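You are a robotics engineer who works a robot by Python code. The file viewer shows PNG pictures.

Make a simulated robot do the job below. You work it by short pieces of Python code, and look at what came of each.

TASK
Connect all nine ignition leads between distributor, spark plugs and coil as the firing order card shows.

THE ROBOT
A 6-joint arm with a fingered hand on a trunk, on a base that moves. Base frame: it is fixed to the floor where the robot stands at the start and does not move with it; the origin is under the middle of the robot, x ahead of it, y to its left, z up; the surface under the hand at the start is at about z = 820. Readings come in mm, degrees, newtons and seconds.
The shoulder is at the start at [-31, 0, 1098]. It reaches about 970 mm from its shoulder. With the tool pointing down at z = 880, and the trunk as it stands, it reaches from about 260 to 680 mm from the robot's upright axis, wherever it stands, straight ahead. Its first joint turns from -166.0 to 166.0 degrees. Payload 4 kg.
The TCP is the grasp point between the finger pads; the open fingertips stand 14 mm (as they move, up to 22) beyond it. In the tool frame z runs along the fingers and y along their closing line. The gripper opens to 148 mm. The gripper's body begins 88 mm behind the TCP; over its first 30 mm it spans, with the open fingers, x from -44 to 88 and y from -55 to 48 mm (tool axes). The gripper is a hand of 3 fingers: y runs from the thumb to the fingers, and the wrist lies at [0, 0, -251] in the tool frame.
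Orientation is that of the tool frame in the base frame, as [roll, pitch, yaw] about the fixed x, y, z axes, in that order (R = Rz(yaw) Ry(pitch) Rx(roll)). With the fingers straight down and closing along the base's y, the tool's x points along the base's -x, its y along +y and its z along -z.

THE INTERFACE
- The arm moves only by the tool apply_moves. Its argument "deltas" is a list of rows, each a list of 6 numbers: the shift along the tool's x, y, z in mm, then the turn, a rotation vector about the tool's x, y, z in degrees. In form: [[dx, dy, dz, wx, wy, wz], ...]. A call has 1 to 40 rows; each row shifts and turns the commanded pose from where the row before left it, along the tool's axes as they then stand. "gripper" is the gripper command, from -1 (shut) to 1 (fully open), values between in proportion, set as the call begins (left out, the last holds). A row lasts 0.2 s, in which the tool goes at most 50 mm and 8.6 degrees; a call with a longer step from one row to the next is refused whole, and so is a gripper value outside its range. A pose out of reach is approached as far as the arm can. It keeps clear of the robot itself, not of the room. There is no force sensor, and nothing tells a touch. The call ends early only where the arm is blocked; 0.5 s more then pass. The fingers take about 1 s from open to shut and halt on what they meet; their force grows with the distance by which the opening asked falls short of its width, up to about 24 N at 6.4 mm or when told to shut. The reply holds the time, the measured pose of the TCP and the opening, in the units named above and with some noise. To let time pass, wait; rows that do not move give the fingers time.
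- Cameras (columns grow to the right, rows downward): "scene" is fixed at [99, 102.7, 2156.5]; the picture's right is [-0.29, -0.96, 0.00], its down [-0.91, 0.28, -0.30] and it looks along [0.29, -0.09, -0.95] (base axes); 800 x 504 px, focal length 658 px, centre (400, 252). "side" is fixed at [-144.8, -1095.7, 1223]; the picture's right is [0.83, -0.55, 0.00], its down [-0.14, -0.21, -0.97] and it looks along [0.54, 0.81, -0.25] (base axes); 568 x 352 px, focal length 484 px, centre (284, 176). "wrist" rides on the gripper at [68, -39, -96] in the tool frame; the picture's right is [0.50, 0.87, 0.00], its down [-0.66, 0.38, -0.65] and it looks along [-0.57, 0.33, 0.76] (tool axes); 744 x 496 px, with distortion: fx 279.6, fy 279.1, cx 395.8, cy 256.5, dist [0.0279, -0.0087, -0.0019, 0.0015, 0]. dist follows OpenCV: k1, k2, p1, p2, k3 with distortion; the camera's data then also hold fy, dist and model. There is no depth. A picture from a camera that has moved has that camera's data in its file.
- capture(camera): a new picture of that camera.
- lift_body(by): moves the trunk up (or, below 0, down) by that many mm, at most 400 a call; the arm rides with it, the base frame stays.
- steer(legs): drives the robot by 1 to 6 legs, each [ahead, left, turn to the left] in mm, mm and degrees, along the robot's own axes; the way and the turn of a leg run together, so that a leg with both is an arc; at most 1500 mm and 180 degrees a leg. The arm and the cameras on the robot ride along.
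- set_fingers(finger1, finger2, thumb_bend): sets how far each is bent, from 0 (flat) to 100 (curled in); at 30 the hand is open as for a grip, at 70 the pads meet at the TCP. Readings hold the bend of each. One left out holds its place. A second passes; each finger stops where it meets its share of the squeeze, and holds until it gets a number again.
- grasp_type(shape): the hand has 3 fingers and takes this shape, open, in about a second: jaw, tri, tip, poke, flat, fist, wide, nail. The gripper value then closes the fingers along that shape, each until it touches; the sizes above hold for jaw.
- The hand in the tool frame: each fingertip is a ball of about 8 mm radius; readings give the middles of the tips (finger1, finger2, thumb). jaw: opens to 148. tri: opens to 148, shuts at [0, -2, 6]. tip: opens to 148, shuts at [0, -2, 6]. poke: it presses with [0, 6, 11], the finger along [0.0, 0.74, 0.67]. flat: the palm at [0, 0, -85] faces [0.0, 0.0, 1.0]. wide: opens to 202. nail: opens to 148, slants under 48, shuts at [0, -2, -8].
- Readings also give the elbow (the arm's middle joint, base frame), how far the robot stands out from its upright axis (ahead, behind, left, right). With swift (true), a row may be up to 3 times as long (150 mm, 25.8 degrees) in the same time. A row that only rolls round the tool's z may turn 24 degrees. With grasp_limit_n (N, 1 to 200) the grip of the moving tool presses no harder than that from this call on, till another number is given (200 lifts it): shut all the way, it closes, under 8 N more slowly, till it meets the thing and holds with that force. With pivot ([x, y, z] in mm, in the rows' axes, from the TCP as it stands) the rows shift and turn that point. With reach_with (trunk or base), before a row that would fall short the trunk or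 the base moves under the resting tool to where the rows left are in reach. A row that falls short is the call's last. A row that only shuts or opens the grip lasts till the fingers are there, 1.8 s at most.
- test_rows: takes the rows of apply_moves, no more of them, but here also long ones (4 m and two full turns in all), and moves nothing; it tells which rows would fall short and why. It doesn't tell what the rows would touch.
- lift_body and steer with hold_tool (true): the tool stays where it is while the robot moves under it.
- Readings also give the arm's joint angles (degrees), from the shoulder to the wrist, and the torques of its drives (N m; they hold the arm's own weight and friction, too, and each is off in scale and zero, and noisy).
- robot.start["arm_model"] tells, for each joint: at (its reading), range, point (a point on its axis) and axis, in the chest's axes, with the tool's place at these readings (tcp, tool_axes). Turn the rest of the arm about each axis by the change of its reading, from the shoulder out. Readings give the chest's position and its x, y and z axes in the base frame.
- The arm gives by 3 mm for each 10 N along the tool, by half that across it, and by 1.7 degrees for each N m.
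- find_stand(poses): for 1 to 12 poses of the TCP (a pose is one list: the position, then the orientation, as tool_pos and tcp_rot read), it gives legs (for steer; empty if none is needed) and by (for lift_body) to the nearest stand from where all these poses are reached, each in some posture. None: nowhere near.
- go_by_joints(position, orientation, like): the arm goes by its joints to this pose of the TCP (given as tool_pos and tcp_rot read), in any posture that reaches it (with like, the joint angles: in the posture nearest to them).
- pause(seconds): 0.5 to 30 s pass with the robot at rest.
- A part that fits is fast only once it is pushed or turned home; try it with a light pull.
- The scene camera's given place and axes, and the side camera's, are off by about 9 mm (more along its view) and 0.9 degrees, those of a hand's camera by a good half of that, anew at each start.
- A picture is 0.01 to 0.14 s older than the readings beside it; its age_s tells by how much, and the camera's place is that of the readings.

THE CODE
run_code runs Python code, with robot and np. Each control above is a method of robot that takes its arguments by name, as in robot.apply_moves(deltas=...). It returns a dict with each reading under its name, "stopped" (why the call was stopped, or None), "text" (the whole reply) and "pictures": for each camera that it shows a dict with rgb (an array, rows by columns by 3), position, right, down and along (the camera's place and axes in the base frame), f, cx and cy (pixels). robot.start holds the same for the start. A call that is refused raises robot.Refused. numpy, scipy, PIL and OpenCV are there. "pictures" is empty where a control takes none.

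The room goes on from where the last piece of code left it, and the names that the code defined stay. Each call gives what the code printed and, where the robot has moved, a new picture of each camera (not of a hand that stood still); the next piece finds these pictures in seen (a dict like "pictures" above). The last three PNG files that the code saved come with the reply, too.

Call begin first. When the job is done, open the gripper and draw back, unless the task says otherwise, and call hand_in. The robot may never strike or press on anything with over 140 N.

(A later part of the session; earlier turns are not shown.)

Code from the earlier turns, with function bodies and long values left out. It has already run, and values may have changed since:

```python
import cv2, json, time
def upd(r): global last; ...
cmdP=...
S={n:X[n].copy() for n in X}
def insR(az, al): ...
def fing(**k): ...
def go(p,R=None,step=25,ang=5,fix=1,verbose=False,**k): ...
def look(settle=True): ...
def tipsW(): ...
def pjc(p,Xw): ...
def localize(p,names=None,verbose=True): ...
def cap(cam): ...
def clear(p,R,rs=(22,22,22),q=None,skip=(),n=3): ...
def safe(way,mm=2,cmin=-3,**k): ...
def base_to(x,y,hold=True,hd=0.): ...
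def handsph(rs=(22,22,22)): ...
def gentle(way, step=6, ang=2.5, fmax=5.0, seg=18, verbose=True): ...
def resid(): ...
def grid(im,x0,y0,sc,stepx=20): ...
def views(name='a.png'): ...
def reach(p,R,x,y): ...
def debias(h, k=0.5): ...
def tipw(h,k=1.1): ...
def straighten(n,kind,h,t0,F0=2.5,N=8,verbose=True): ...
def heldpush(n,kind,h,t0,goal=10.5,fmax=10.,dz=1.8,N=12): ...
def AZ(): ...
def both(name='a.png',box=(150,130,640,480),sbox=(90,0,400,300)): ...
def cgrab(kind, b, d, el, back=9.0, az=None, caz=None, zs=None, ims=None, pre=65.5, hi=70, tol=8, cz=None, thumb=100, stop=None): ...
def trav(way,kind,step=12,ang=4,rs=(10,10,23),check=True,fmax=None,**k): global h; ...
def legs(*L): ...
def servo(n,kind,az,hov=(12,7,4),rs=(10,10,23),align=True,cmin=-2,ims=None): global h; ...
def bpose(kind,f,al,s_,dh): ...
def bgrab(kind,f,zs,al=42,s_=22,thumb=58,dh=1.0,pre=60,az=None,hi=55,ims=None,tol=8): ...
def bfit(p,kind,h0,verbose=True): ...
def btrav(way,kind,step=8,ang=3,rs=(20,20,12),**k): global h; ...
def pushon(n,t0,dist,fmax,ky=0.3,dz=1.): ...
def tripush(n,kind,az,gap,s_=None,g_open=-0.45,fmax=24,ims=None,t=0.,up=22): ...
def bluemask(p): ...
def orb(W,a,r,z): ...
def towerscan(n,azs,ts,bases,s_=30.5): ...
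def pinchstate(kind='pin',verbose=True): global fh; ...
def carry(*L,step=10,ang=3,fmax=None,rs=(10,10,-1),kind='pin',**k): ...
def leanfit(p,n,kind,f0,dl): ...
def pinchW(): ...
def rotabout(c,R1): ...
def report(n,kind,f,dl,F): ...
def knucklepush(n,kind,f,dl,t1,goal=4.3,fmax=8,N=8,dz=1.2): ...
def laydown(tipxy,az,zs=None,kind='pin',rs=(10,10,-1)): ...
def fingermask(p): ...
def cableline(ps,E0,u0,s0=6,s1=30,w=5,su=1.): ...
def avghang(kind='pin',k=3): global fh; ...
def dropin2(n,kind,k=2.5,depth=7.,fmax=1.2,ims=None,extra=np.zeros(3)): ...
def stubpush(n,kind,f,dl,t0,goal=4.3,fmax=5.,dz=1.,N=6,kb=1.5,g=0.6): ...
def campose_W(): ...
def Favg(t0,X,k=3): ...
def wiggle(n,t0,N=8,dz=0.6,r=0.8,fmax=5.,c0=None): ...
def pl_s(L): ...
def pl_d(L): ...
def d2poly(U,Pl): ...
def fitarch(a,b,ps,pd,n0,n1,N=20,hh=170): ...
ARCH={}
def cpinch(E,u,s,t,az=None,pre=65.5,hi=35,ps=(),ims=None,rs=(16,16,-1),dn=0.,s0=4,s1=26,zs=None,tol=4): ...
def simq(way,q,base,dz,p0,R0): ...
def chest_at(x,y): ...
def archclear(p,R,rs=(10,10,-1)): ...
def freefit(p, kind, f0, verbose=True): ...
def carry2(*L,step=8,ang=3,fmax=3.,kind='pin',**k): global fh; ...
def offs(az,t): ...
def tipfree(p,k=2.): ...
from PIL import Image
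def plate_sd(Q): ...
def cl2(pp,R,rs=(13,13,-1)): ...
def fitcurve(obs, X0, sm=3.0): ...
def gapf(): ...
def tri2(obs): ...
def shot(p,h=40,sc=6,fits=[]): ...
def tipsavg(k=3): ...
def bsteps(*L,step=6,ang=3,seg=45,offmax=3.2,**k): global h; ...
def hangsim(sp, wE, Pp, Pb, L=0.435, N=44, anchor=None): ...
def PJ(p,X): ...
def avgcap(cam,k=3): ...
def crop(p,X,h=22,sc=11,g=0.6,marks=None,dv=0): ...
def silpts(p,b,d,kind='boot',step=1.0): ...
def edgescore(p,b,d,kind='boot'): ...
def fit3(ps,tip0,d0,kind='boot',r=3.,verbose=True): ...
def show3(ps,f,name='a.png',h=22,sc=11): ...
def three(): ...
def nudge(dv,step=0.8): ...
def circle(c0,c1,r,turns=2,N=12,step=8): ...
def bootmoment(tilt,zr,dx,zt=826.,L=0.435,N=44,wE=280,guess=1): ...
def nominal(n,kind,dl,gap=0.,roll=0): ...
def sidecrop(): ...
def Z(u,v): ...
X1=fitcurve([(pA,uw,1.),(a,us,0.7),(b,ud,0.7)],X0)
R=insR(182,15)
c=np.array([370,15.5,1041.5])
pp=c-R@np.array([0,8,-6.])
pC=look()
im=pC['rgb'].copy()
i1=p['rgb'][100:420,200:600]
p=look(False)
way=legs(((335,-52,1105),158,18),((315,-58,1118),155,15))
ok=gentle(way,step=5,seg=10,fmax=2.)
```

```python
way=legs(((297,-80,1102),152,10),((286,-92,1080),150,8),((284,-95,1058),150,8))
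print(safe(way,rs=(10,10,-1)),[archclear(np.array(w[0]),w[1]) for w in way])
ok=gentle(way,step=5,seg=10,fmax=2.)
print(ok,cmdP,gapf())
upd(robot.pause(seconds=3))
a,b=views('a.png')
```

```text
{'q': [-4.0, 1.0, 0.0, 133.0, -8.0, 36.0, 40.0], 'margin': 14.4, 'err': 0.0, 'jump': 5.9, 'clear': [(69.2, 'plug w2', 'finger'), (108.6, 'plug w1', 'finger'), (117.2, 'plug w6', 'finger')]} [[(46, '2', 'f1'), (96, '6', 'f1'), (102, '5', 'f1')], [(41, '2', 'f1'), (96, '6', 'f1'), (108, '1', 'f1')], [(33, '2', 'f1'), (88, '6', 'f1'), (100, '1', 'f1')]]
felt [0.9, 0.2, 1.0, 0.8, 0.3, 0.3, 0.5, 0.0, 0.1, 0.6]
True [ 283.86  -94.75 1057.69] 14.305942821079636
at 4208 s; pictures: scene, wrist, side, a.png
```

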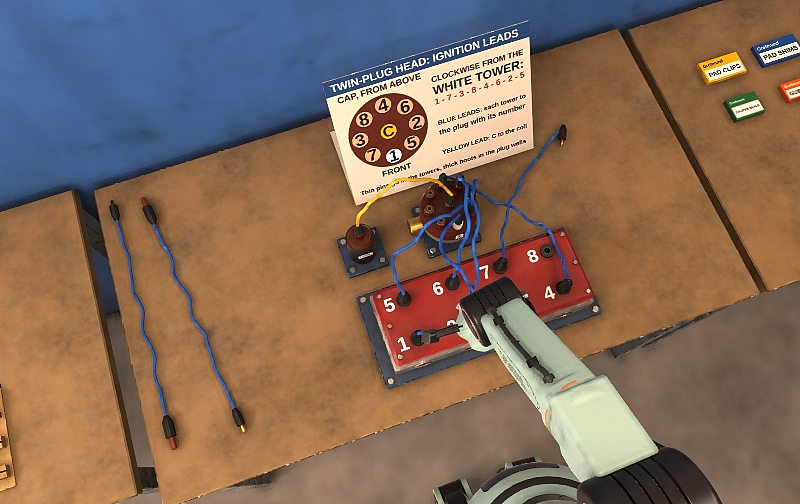

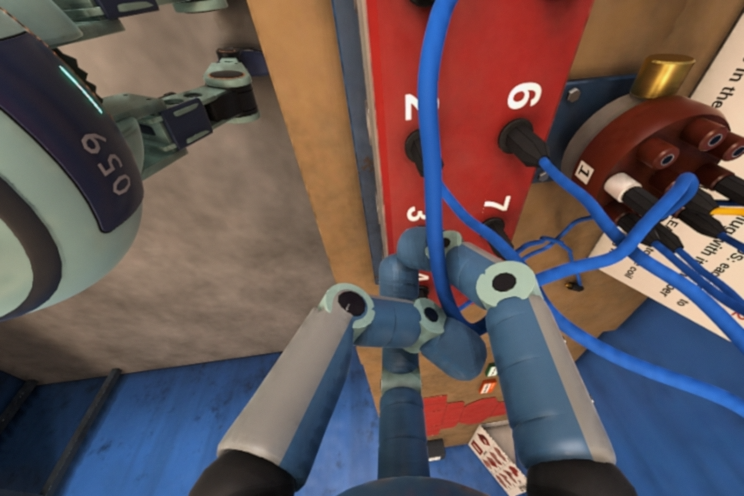

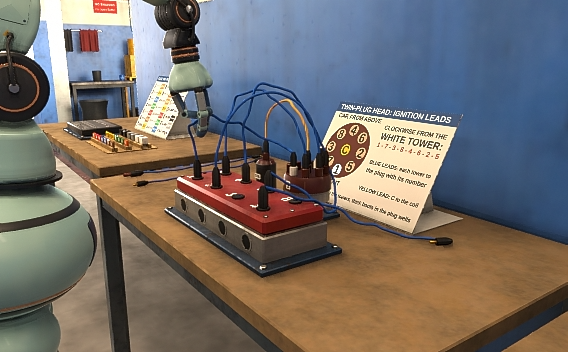

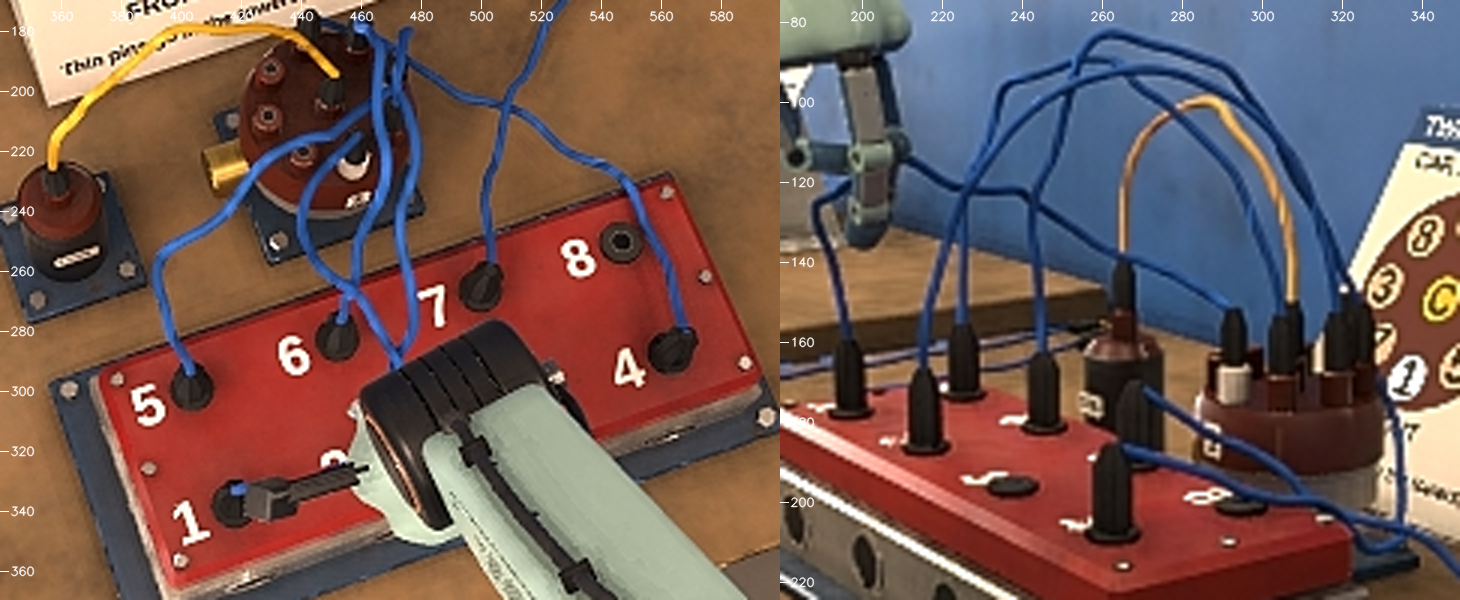

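```python
ok=gentle(legs(((296,-84,1062),150,8)),step=4,seg=8,fmax=2.)
fing(finger1=63,finger2=63)
ok=gentle(legs(((303,-76,1090),150,8),((305,-70,1150),150,8)),step=5,seg=12,fmax=2.)
print(ok,cmdP,gapf())
upd(robot.pause(seconds=2))
pA=look()
a,b=views('a.png')
```

```text
felt [0.6, 0.5, 0.8]
bend [63.0, 63.0, 100.0] tips [[16.5, 9.3, 6.0], [-18.3, 10.5, 5.0], [-0.4, 28.2, -40.5]]
felt [0.2, 0.3, 0.4, 0.5, 0.6, 0.2, 0.8, 3.9]
False [ 304.77  -71.32 1138.55] 41.69424420708451
at 4223 s; pictures: scene, wrist, side, a.png
```

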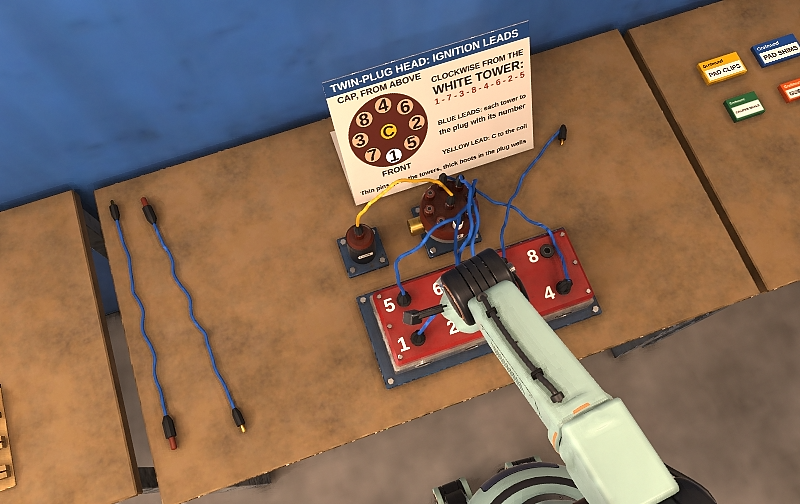

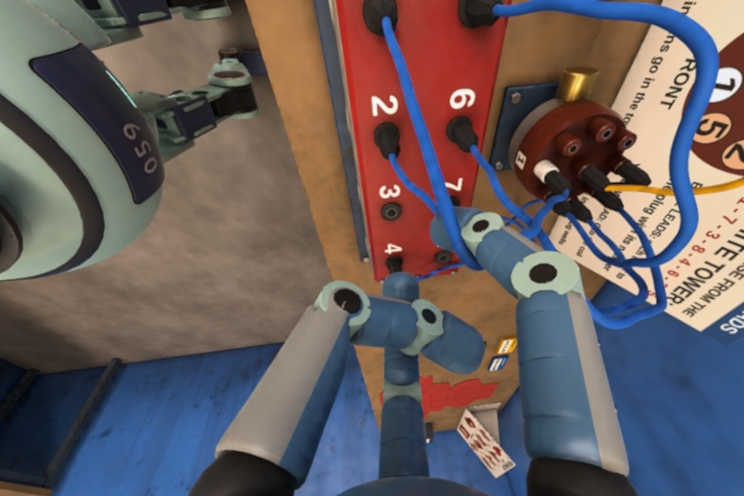

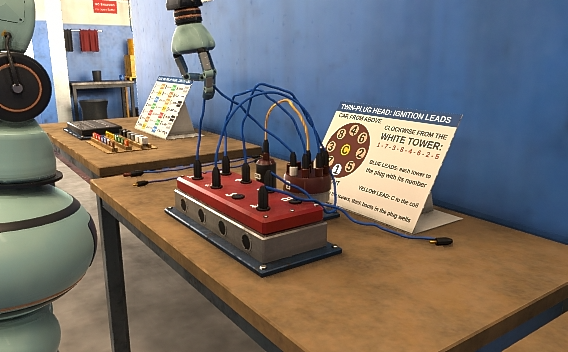

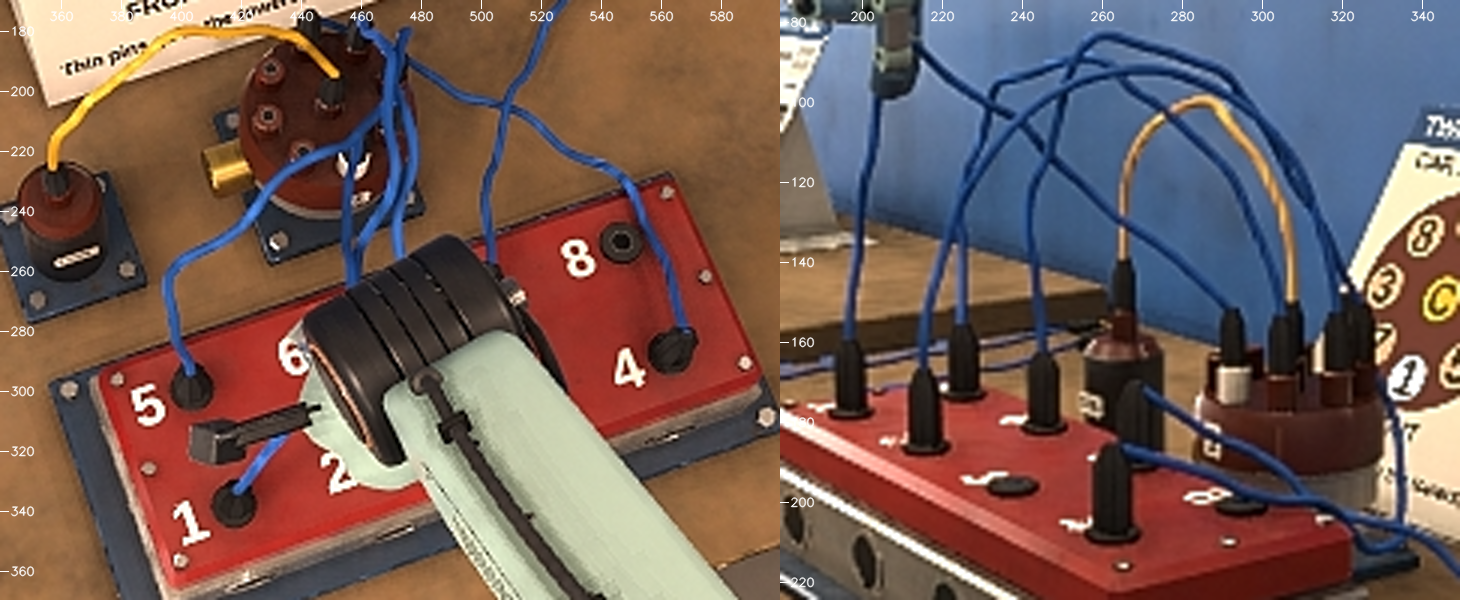

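```python
ok=gentle(legs(((300,-88,1100),150,8)),step=5,seg=14,fmax=6.)
fing(finger1=45);fing(finger1=25)
p=look();i1=p['rgb'].copy()
a,b=views('a.png');print(resid(),tipsW())
```

```text
felt [0.3, 0.3, 0.3, 0.4]
bend [46.0, 63.0, 99.0] tips [[46.5, 27.2, 6.1], [-18.3, 10.5, 5.0], [0.7, 27.8, -39.2]]
bend [32.0, 63.0, 100.0] tips [[67.4, 38.2, 4.7], [-18.3, 10.5, 5.0], [0.7, 27.8, -39.2]]
0.08965157837724741 [[ 373.07  -44.98 1102.54]
 [ 300.75 -108.54 1097.19]
 [ 319.87  -98.44 1142.65]]
at 4230 s; pictures: scene, wrist, side, a.png
```

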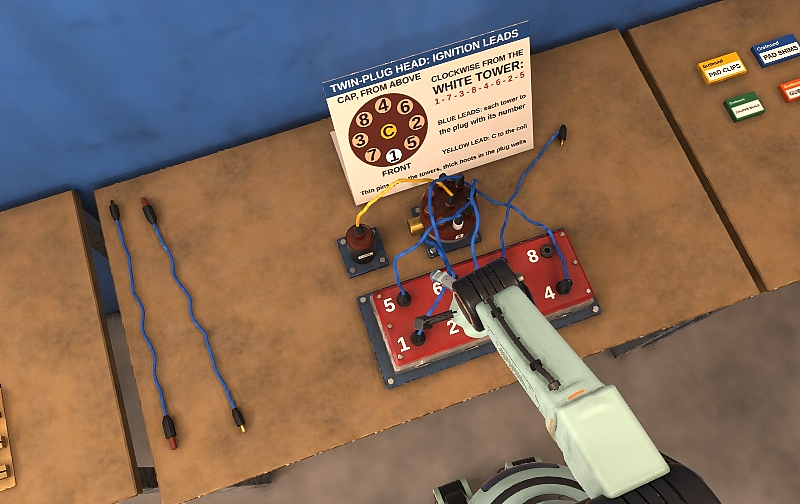

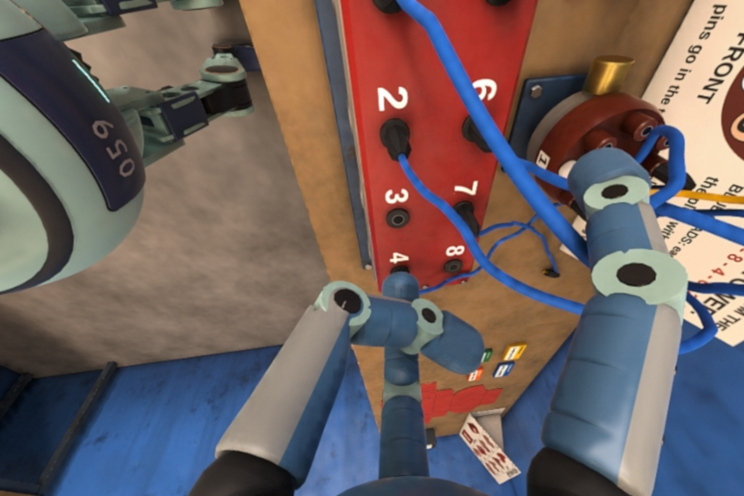

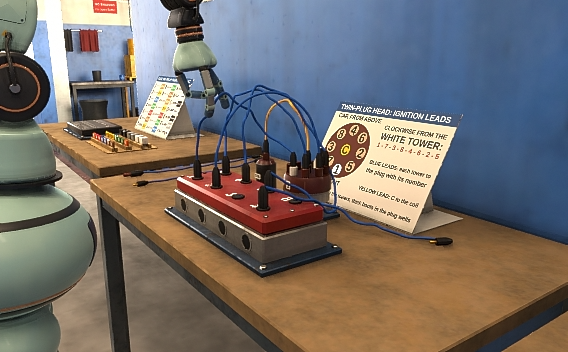

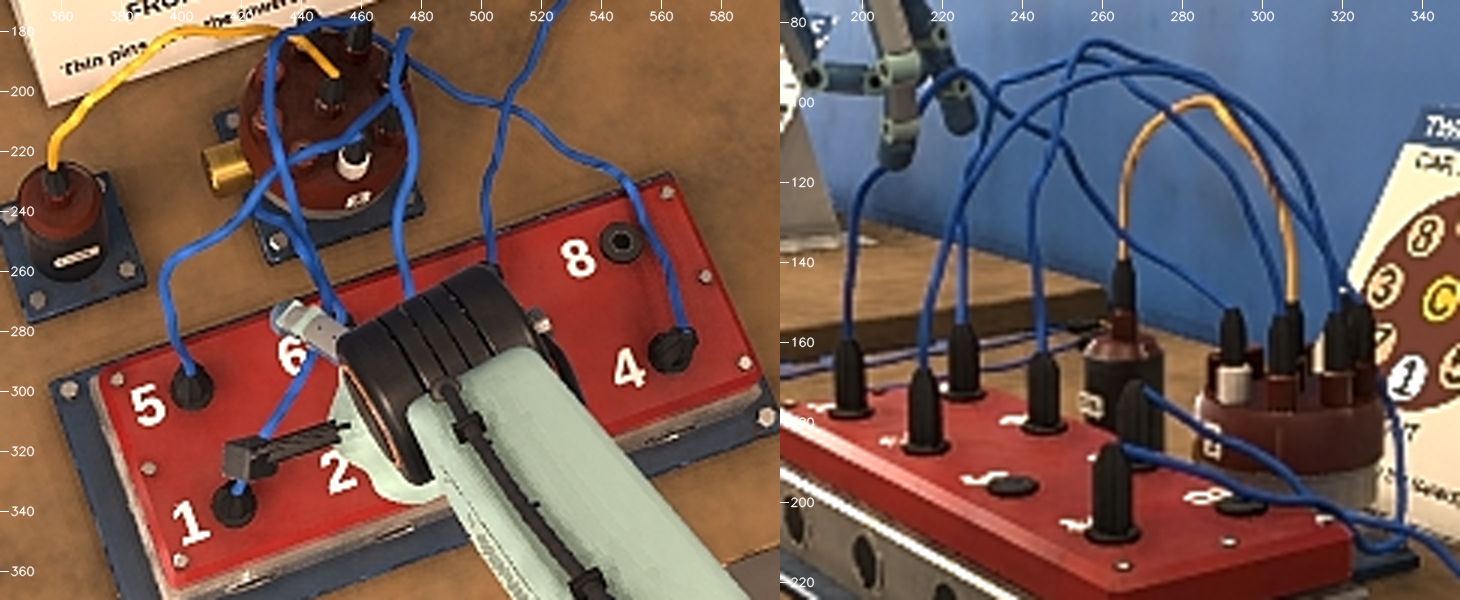

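```python
ok=gentle(legs(((296,-88,1135),150,8),((296,-85,1190),150,8)),step=5,seg=12,fmax=2.)
print(ok,cmdP)
upd(robot.pause(seconds=2))
fing(finger1=62,finger2=62)
pA=look()
a,b=views('a.png')
```

```text
felt [0.5, 0.1, 0.3, 0.4, 0.1, 0.6, 0.6, 0.4]
True [ 296.22  -85.11 1189.86]
bend [54.0, 62.0, 100.0] tips [[32.3, 18.1, 9.2], [-19.7, 12.1, 5.9], [0.6, 27.9, -39.1]]
at 4242 s; pictures: scene, wrist, side, a.png
```

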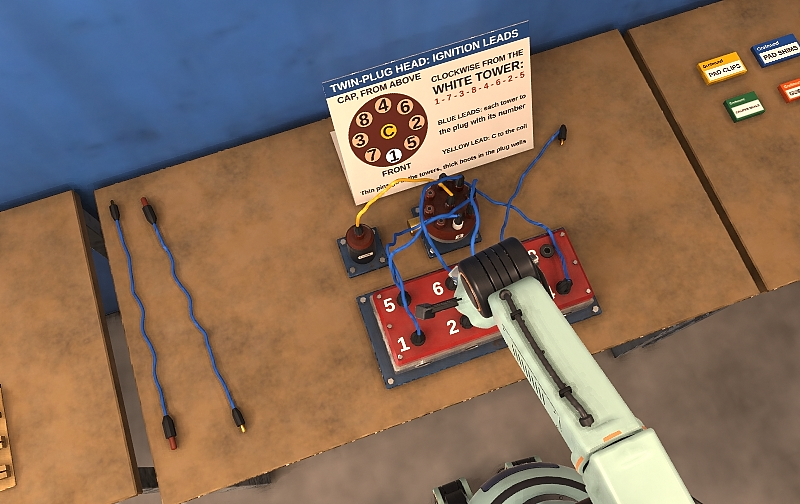

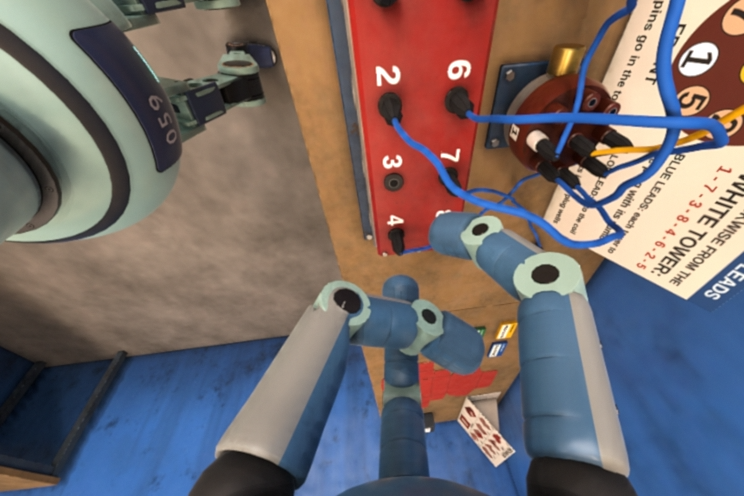

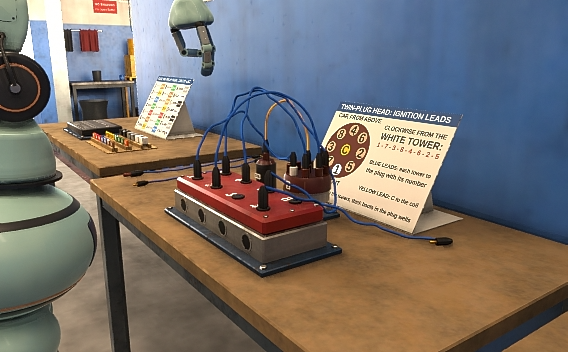

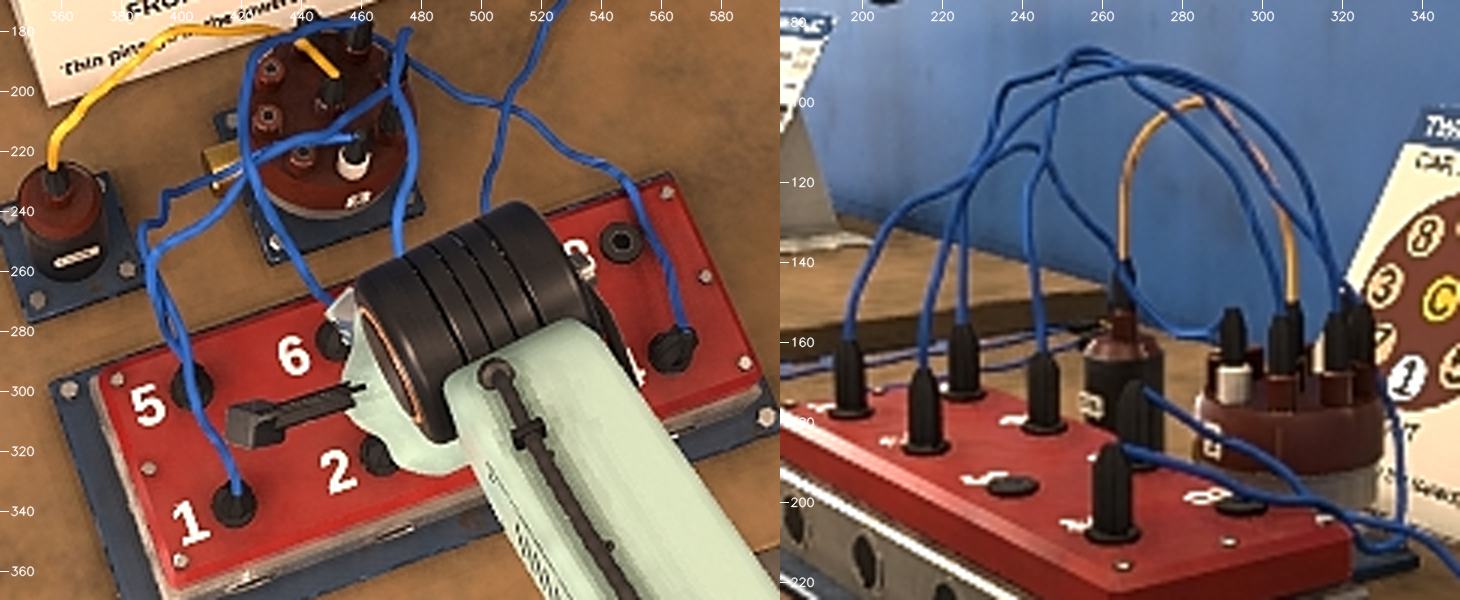

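```python
def allclear(p,R,rs):
    H=handsph(rs);Q=p+H[:,:3]@R.T;r=H[:,3];nm=['f1']*14+['f2']*14+['th']*14+['palm']*4+['cam']*2;out={}
    for k,X in ARCH.items():
        A,B=X[:-1],X[1:];D_=B-A;t=np.clip(((Q[:,None]-A)*D_).sum(-1)/(D_*D_).sum(-1),0,1);d=np.linalg.norm(Q[:,None]-(A+t[...,None]*D_),axis=-1).min(1)-r-2.7;i=np.argmin(d);out[k]='%d%s'%(round(d[i]),nm[i])
    return out
def rigidTCP(n,az,t,h=0,s_=20):
    R=insR(az,t);return S[n]+[0,0,h+14.3+s_]-R@np.array([0,9.3,6]),R
for t in (44,):
  for az in range(90,291,10):
    p_,R=rigidTCP('T7',az,t,-4)
    print(az,t,allclear(p_,R,(18.6,18.6,13)),clear(p_,R,(18.6,18.6,13),None,(),2))
```

```text
90 44 {'2': '65f1', '6': '42palm', '5': '50palm', 'Y': '-9palm', '1': '-7th'} [(8.4, 'towers', 'finger'), (15.7, 'plug T1', 'finger')]
100 44 {'2': '68f1', '6': '33f2', '5': '26palm', 'Y': '4cam', '1': '-5th'} [(8.4, 'towers', 'finger'), (12.9, 'plug T1', 'finger')]
110 44 {'2': '71f1', '6': '22f2', '5': '2palm', 'Y': '-6cam', '1': '-11th'} [(6.6, 'plug K', 'cam'), (8.4, 'towers', 'finger')]
120 44 {'2': '70f2', '6': '11f2', '5': '-22palm', 'Y': '-8cam', '1': '-1th'} [(6.3, 'plug K', 'cam'), (7.6, 'plug T1', 'finger')]
130 44 {'2': '60f2', '6': '4f2', '5': '-34palm', 'Y': '14cam', '1': '-2f2'} [(5.2, 'plug T1', 'finger'), (8.4, 'towers', 'finger')]
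140 44 {'2': '50f2', '6': '-11palm', '5': '-14palm', 'Y': '36f2', '1': '-13cam'} [(3.3, 'plug T1', 'finger'), (8.4, 'towers', 'finger')]
150 44 {'2': '34palm', '6': '-24palm', '5': '7palm', 'Y': '33f2', '1': '-6f2'} [(-1.4, 'plug T1', 'finger'), (8.4, 'towers', 'finger')]
160 44 {'2': '12palm', '6': '-24palm', '5': '9cam', 'Y': '30f2', '1': '-7f2'} [(-5.5, 'plug T1', 'finger'), (8.4, 'towers', 'finger')]
170 44 {'2': '-12palm', '6': '-14palm', '5': '3cam', 'Y': '28f2', '1': '-5f2'} [(-7.4, 'plug T1', 'finger'), (8.4, 'towers', 'finger')]
180 44 {'2': '-34palm', '6': '1palm', '5': '4f2', 'Y': '25f2', '1': '-3f2'} [(-5.6, 'plug T1', 'finger'), (8.4, 'towers', 'finger')]
190 44 {'2': '-21palm', '6': '-2cam', '5': '-2f2', 'Y': '21f2', '1': '-1f2'} [(-2.6, 'plug T1', 'finger'), (8.4, 'towers', 'finger')]
200 44 {'2': '2palm', '6': '-4cam', '5': '-6f2', 'Y': '18f2', '1': '2f2'} [(2.5, 'plug T1', 'finger'), (8.4, 'towers', 'finger')]
210 44 {'2': '15cam', '6': '3cam', '5': '-11f2', 'Y': '14f2', '1': '2th'} [(5.2, 'plug T1', 'finger'), (8.4, 'towers', 'finger')]
220 44 {'2': '14f2', '6': '21cam', '5': '-6f2', 'Y': '9f2', '1': '1th'} [(0.3, 'plug T1', 'finger'), (3.7, 'plug TC', 'finger')]
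230 44 {'2': '9f2', '6': '26f2', '5': '1f2', 'Y': '5f2', '1': '0th'} [(-4.7, 'plug T1', 'finger'), (0.2, 'plug TC', 'finger')]
240 44 {'2': '2f2', '6': '18f2', '5': '3f2', 'Y': '1f2', '1': '-1th'} [(-10.6, 'plug T1', 'finger'), (-1.0, 'plug TC', 'finger')]
250 44 {'2': '-5f2', '6': '11f2', '5': '3f1', 'Y': '-2f2', '1': '-1th'} [(-15.8, 'plug T1', 'finger'), (0.8, 'plug TC', 'finger')]
260 44 {'2': '-12f2', '6': '7f2', '5': '1f1', 'Y': '-6f2', '1': '0th'} [(-10.4, 'plug T1', 'finger'), (-3.5, 'plug T5', 'finger')]
270 44 {'2': '-13f2', '6': '3f2', '5': '1f1', 'Y': '-8f2', '1': '1th'} [(-12.4, 'plug T5', 'finger'), (-4.6, 'plug T1', 'finger')]
280 44 {'2': '-11palm', '6': '-2f2', '5': '-1f1', 'Y': '-8f2', '1': '2th'} [(-8.0, 'plug T5', 'finger'), (0.5, 'plug T1', 'finger')]
290 44 {'2': '-11palm', '6': '-8f2', '5': '-6f1', 'Y': '-4f2', '1': '3f1'} [(-8.8, 'plug T2', 'finger'), (1.8, 'plug T5', 'finger')]
at 4242 s; pictures: none, as the robot has not moved
```

```python
p_,R=rigidTCP('T7',210,44,0)
for bx in (-20,-80,-150,-220,-280):
    print(bx,[ (by,reach(p_,R,bx,by)) for by in (0,-200,-400,-550)])
```

```text
-20 [(0, (28, [28.0, 30.0, 0.0, 119.0, 91.0, 38.0, -139.0])), (-200, (18, [0.0, 25.0, 0.0, 129.0, -50.0, -27.0, 24.0])), (-400, (27, [-28.0, 30.0, 0.0, 120.0, -1.0, -17.0, -2.0])), (-550, (46, [-43.0, 39.0, 0.0, 101.0, 58.0, -13.0, -50.0]))]
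-80 [(0, (39, [25.0, 35.0, 0.0, 108.0, 86.0, 36.0, -129.0])), (-200, (30, [0.0, 30.0, 0.0, 117.0, -61.0, -23.0, 37.0])), (-400, (38, [-24.0, 35.0, 0.0, 109.0, -14.0, -11.0, 9.0])), (-550, (56, [-38.0, 44.0, 0.0, 91.0, 81.0, -8.0, -76.0]))]
-150 [(0, (53, [22.0, 42.0, 0.0, 94.0, 76.0, 35.0, -115.0])), (-200, (44, [0.0, 37.0, 0.0, 103.0, 100.0, 21.0, -123.0])), (-400, (53, [-21.0, 41.0, 0.0, 94.0, -61.0, -6.0, 53.0])), (-550, (67, [-34.0, 51.0, 0.0, 75.0, -35.0, 8.0, 36.0]))]
-220 [(0, (68, [19.0, 50.0, 0.0, 76.0, 65.0, 37.0, -99.0])), (-200, (61, [0.0, 45.0, 0.0, 86.0, 76.0, 21.0, -98.0])), (-400, (68, [-19.0, 50.0, 0.0, 76.0, 45.0, 10.0, -54.0])), (-550, (52, [-31.0, 61.0, 0.0, 54.0, -7.0, 18.0, 6.0]))]
-280 [(0, (54, [18.0, 59.0, 0.0, 56.0, 54.0, 41.0, -83.0])), (-200, (65, [0.0, 53.0, 0.0, 68.0, 56.0, 25.0, -76.0])), (-400, (55, [-17.0, 59.0, 0.0, 57.0, 25.0, 19.0, -34.0])), (-550, None)]
at 4242 s; pictures: none, as the robot has not moved
```

```python
way=legs(((300,-200,1200),150,0),((430,-330,1130),150,0))
print(safe(way,rs=(20,20,-1)),[archclear(np.array(w[0]),w[1]) for w in way])
print(gentle(way,step=15,ang=4,seg=45,fmax=3.5))
base_to(-25,-290)
way=legs(((520,-340,1020),150,-8))
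print(safe(way,rs=(20,20,-1)));print(gentle(way,step=15,ang=4,seg=45,fmax=3.5))
go(cmdP+0,None,fix=1);pA=look();print(localize(pA))
Image.fromarray(cv2.resize(pA['rgb'],None,fx=1.6,fy=1.6,interpolation=cv2.INTER_CUBIC)).save('a.png')
```

```text
{'q': [25.0, 26.0, 0.0, 81.0, 2.0, 69.0, 4.0], 'margin': 30.6, 'err': 0.0, 'jump': 5.6, 'clear': [(168.0, 'plug w4', 'finger'), (177.4, 'plug w7', 'finger'), (195.0, 'head', 'finger')]} [[(126, '2', 'f1'), (179, '5', 'f1'), (188, '6', 'f1')], [(116, '2', 'cam'), (155, '5', 'cam'), (185, '6', 'cam')]]
felt [0.3, 0.4, 0.6, 0.6, 0.6, 0.6, 0.6, 0.4]
True
base [-18.2, -289.0, 0.4] None []
{'q': [7.0, 36.0, 0.0, 84.0, 4.0, 63.0, 21.0], 'margin': 44.9, 'err': 0.0, 'jump': 3.7, 'clear': [(108.3, 'head', 'finger'), (124.5, 'plug T2', 'cam'), (128.9, 'plug T5', 'cam')]}
felt [0.4, 0.5, 0.1, 0.4]
True
rings [('w8', [0.1, -1.1])] -> true minus believed [-0.12  0.93 -0.12]
[-0.12  0.93 -0.12]
at 4260 s; pictures: scene, wrist, side, a.png
```

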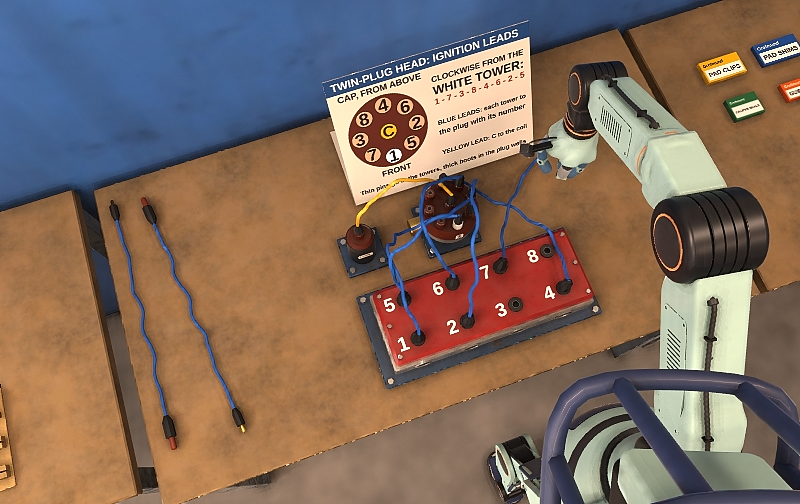

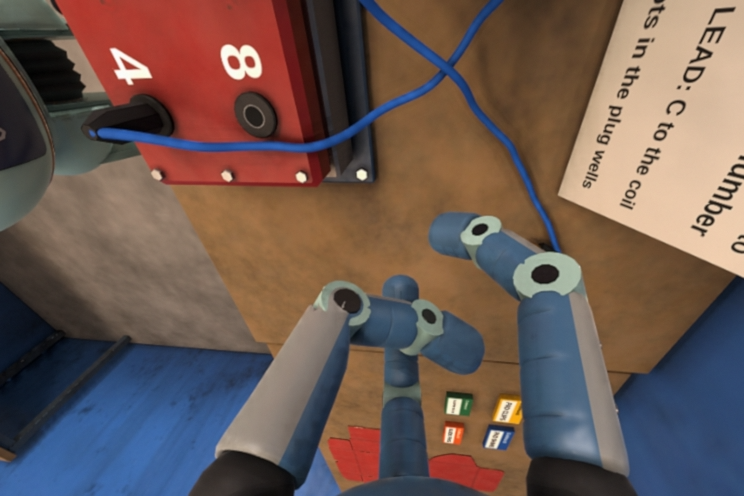

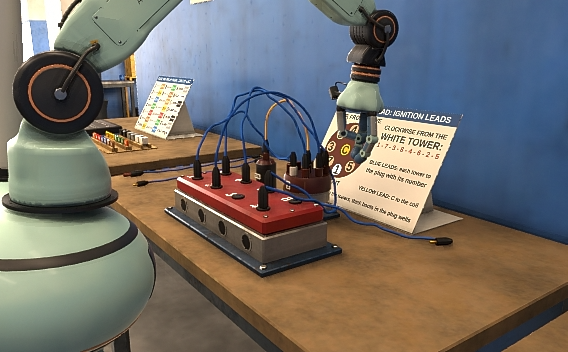

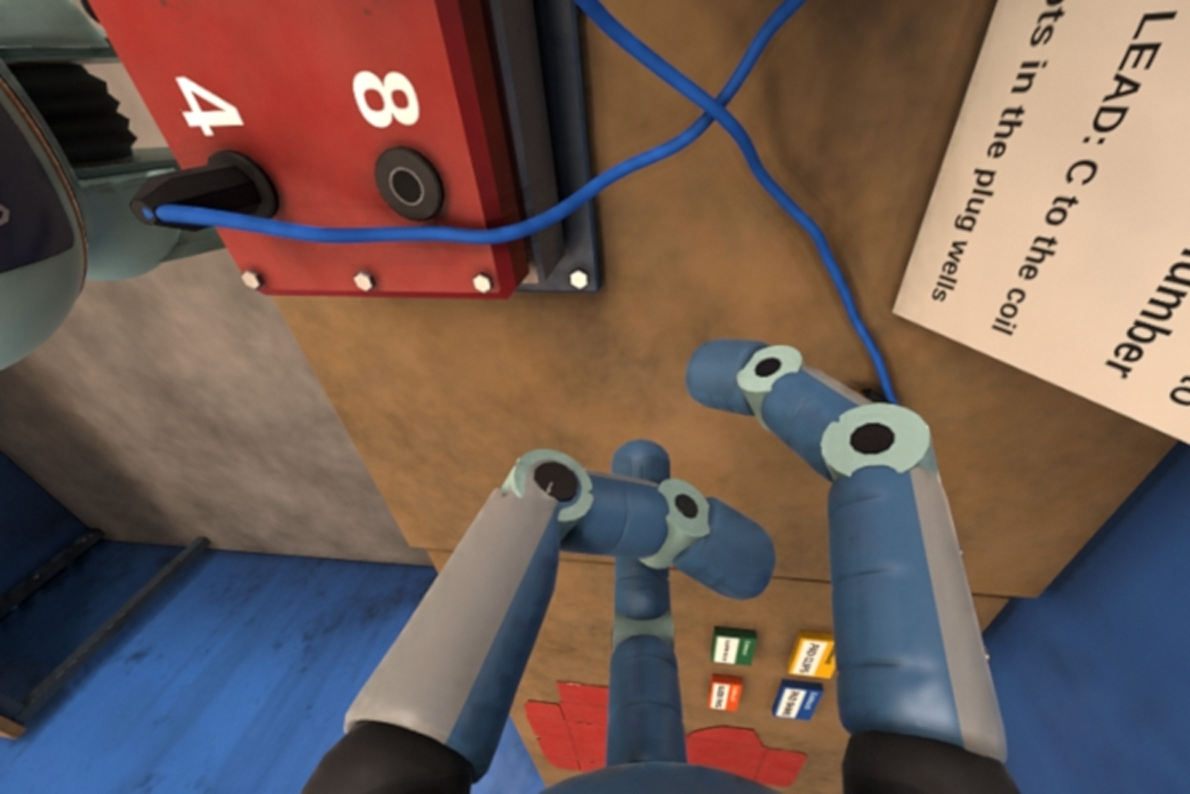

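```python
fing(finger1=62,finger2=62)
way=legs(((560,-345,960),150,-12))
print(safe(way,rs=(20,20,-1)),archclear(np.array(way[-1][0]),way[-1][1]));print(gentle(way,step=10,ang=4,seg=30,fmax=3.5))
go(cmdP+0,None,fix=1);pB=look()
a=cap('scene');b=cap('side')
Image.fromarray(cv2.resize(pB['rgb'],None,fx=1.6,fy=1.6,interpolation=cv2.INTER_CUBIC)).save('a.png')
Image.fromarray(grid(cv2.resize(b['rgb'][150:260,250:470],None,fx=5,fy=5,interpolation=cv2.INTER_CUBIC),250,150,5)).save('b.png')
```

```text
bend [61.0, 62.0, 99.0] tips [[21.4, 12.3, 6.5], [-20.0, 11.4, 6.6], [0.4, 27.6, -39.3]]
{'q': [8.0, 49.0, 0.0, 70.0, 6.0, 68.0, 20.0], 'margin': 46.9, 'err': 0.0, 'jump': 5.3, 'clear': [(83.9, 'plug T2', 'cam'), (91.9, 'plug T6', 'cam'), (102.3, 'plug T5', 'cam')]} [(72, '2', 'cam'), (95, '6', 'cam'), (101, '5', 'cam')]
felt [0.1, 0.5, 0.6]
True
at 4266 s; pictures: scene, wrist, side, a.png, b.png
```

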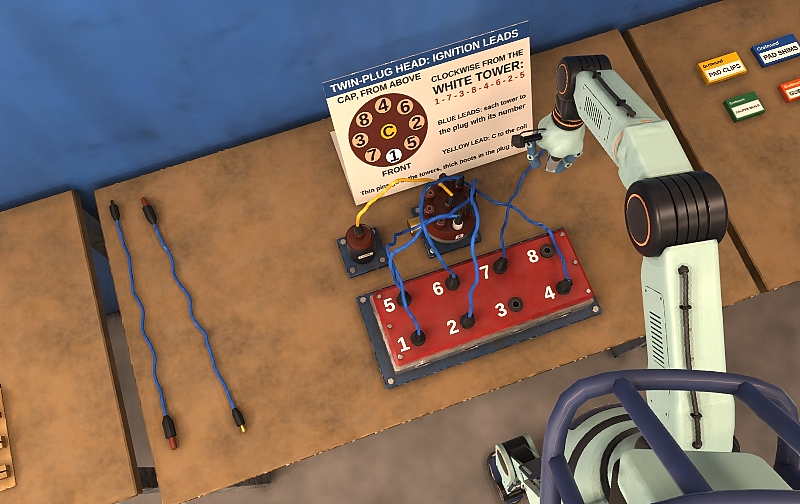

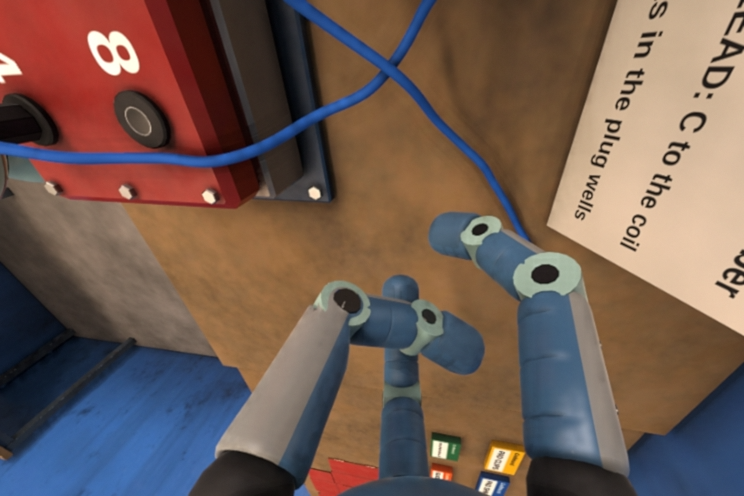

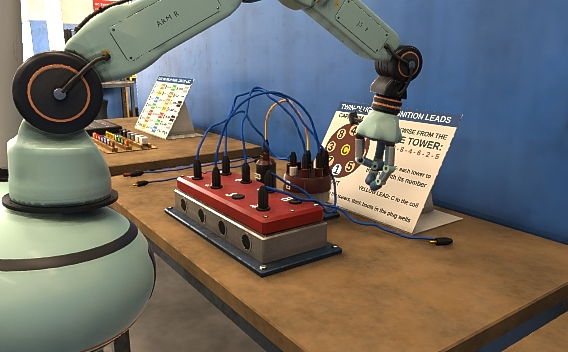

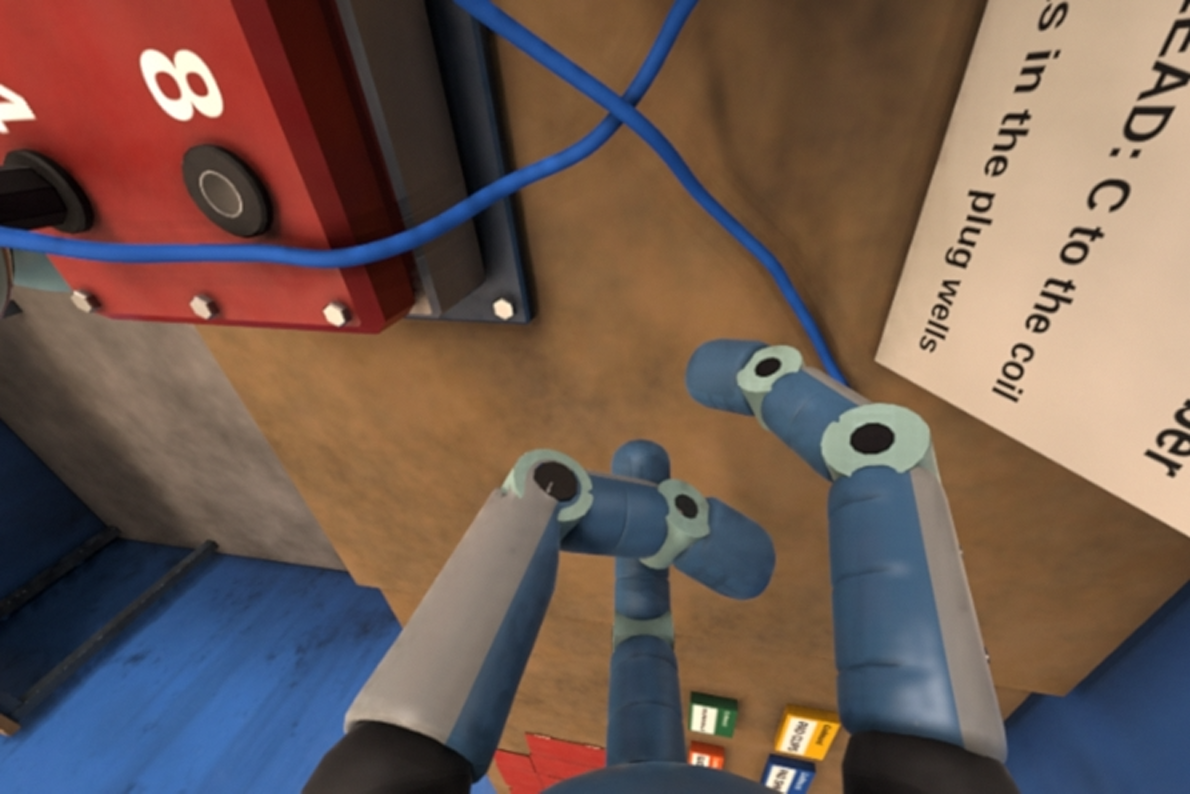

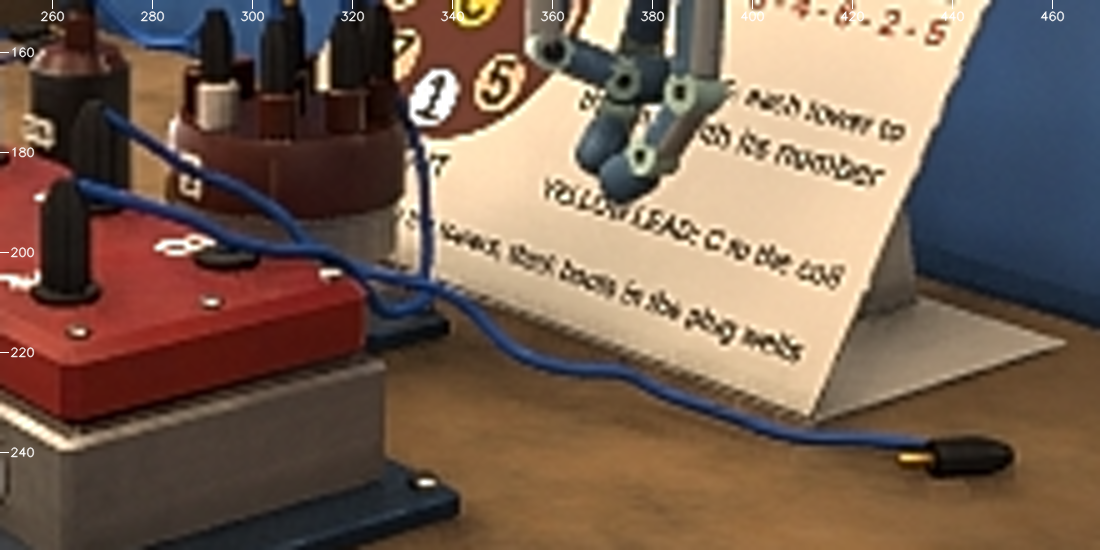

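```python
k=lambda L:[(x/1.6,y/1.6) for x,y in L]
uA=k([(585,3),(620,35),(670,75),(715,108),(745,140),(770,182),(810,225),(840,290),(870,345),(890,398)])
uB=k([(465,3),(520,37),(575,72),(625,112),(670,155),(700,195),(740,232),(775,268),(805,320),(838,378)])
ud=[(250+x/5,150+y/5) for x,y in [(108,118),(150,145),(195,172),(240,190),(280,215),(305,240),(360,272),(420,285),(460,300),(495,335),(530,360),(580,370),(625,373),(680,397),(740,418),(800,436),(860,440),(920,443)]]
us=[(501,256),(502,240),(502,226),(506,214),(510,200),(514,190),(520,181),(524,171)]
X0=np.array([(404,-194,969),(430,-212,950),(455,-228,933),(480,-243,912),(505,-258,890),(528,-275,872),(552,-290,855),(575,-310,842),(600,-330,835),(620,-355,826),(645,-380,823),(665,-408,823),(680,-435,824),(695,-458,826)],float)
X7=fitcurve([(pA,uA,1.),(pB,uB,1.),(a,us,0.7),(b,ud,0.7)],X0)
print(np.c_[X7.round(0),np.r_[0,np.cumsum(np.linalg.norm(np.diff(X7,axis=0),axis=1))].round(0)])
uA=k([(160,215),(230,222),(300,233),(400,233),(490,236),(550,217),(600,182),(660,155),(700,128),(735,85),(770,30),(795,3)])
uB=k([(5,240),(100,251),(200,250),(300,258),(370,253),(430,232),(490,195),(560,162),(605,130),(640,85),(670,35),(688,3)])
ud=[(250+x/5,150+y/5) for x,y in [(80,187),(140,200),(190,222),(240,243),(300,250),(345,268),(370,300),(395,311),(425,300),(427,240),(422,170),(405,110)]]
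us=[(567,277),(562,250),(553,235),(545,227),(530,221),(515,207),(497,202),(480,192),(470,184)]
X0=np.array([(328,-297,969),(360,-308,955),(392,-316,940),(425,-322,928),(458,-315,912),(485,-297,895),(510,-275,875),(535,-250,862),(560,-225,860),(585,-200,875),(600,-178,905),(605,-160,940),(600,-145,965),(596,-136,991)],float)
X4=fitcurve([(pA,uA,1.),(pB,uB,1.),(a,us,0.7),(b,ud,0.7)],X0)
print(np.c_[X4.round(0),np.r_[0,np.cumsum(np.linalg.norm(np.diff(X4,axis=0),axis=1))].round(0)])
im=pB['rgb'].copy()
for u in pjc(pB,np.vstack([X7[3:],X4[1:8]])): cv2.circle(im,(int(u[0]),int(u[1])),2,(0,255,0),-1)
Image.fromarray(cv2.resize(im,None,fx=1.6,fy=1.6,interpolation=cv2.INTER_CUBIC)).save('a.png')
```

```text
[[ 404. -193.  968.    0.]
 [ 429. -204.  949.   33.]
 [ 454. -217.  931.   67.]
 [ 479. -232.  914.  100.]
 [ 503. -248.  897.  134.]
 [ 529. -262.  881.  167.]
 [ 552. -281.  867.  201.]
 [ 572. -304.  853.  234.]
 [ 597. -324.  843.  268.]
 [ 618. -349.  835.  301.]
 [ 637. -376.  828.  335.]
 [ 657. -402.  826.  368.]
 [ 676. -430.  826.  402.]
 [ 694. -458.  826.  435.]]
[[ 330. -298.  968.    0.]
 [ 362. -306.  955.   36.]
 [ 394. -310.  941.   71.]
 [ 426. -314.  926.  106.]
 [ 456. -315.  911.  140.]
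 [ 482. -300.  894.  174.]
 [ 510. -288.  882.  207.]
 [ 537. -272.  876.  239.]
 [ 555. -246.  873.  271.]
 [ 573. -223.  891.  305.]
 [ 586. -202.  914.  339.]
 [ 592. -180.  939.  373.]
 [ 595. -158.  965.  407.]
 [ 597. -136.  991.  441.]]
at 4266 s; pictures: a.png
```

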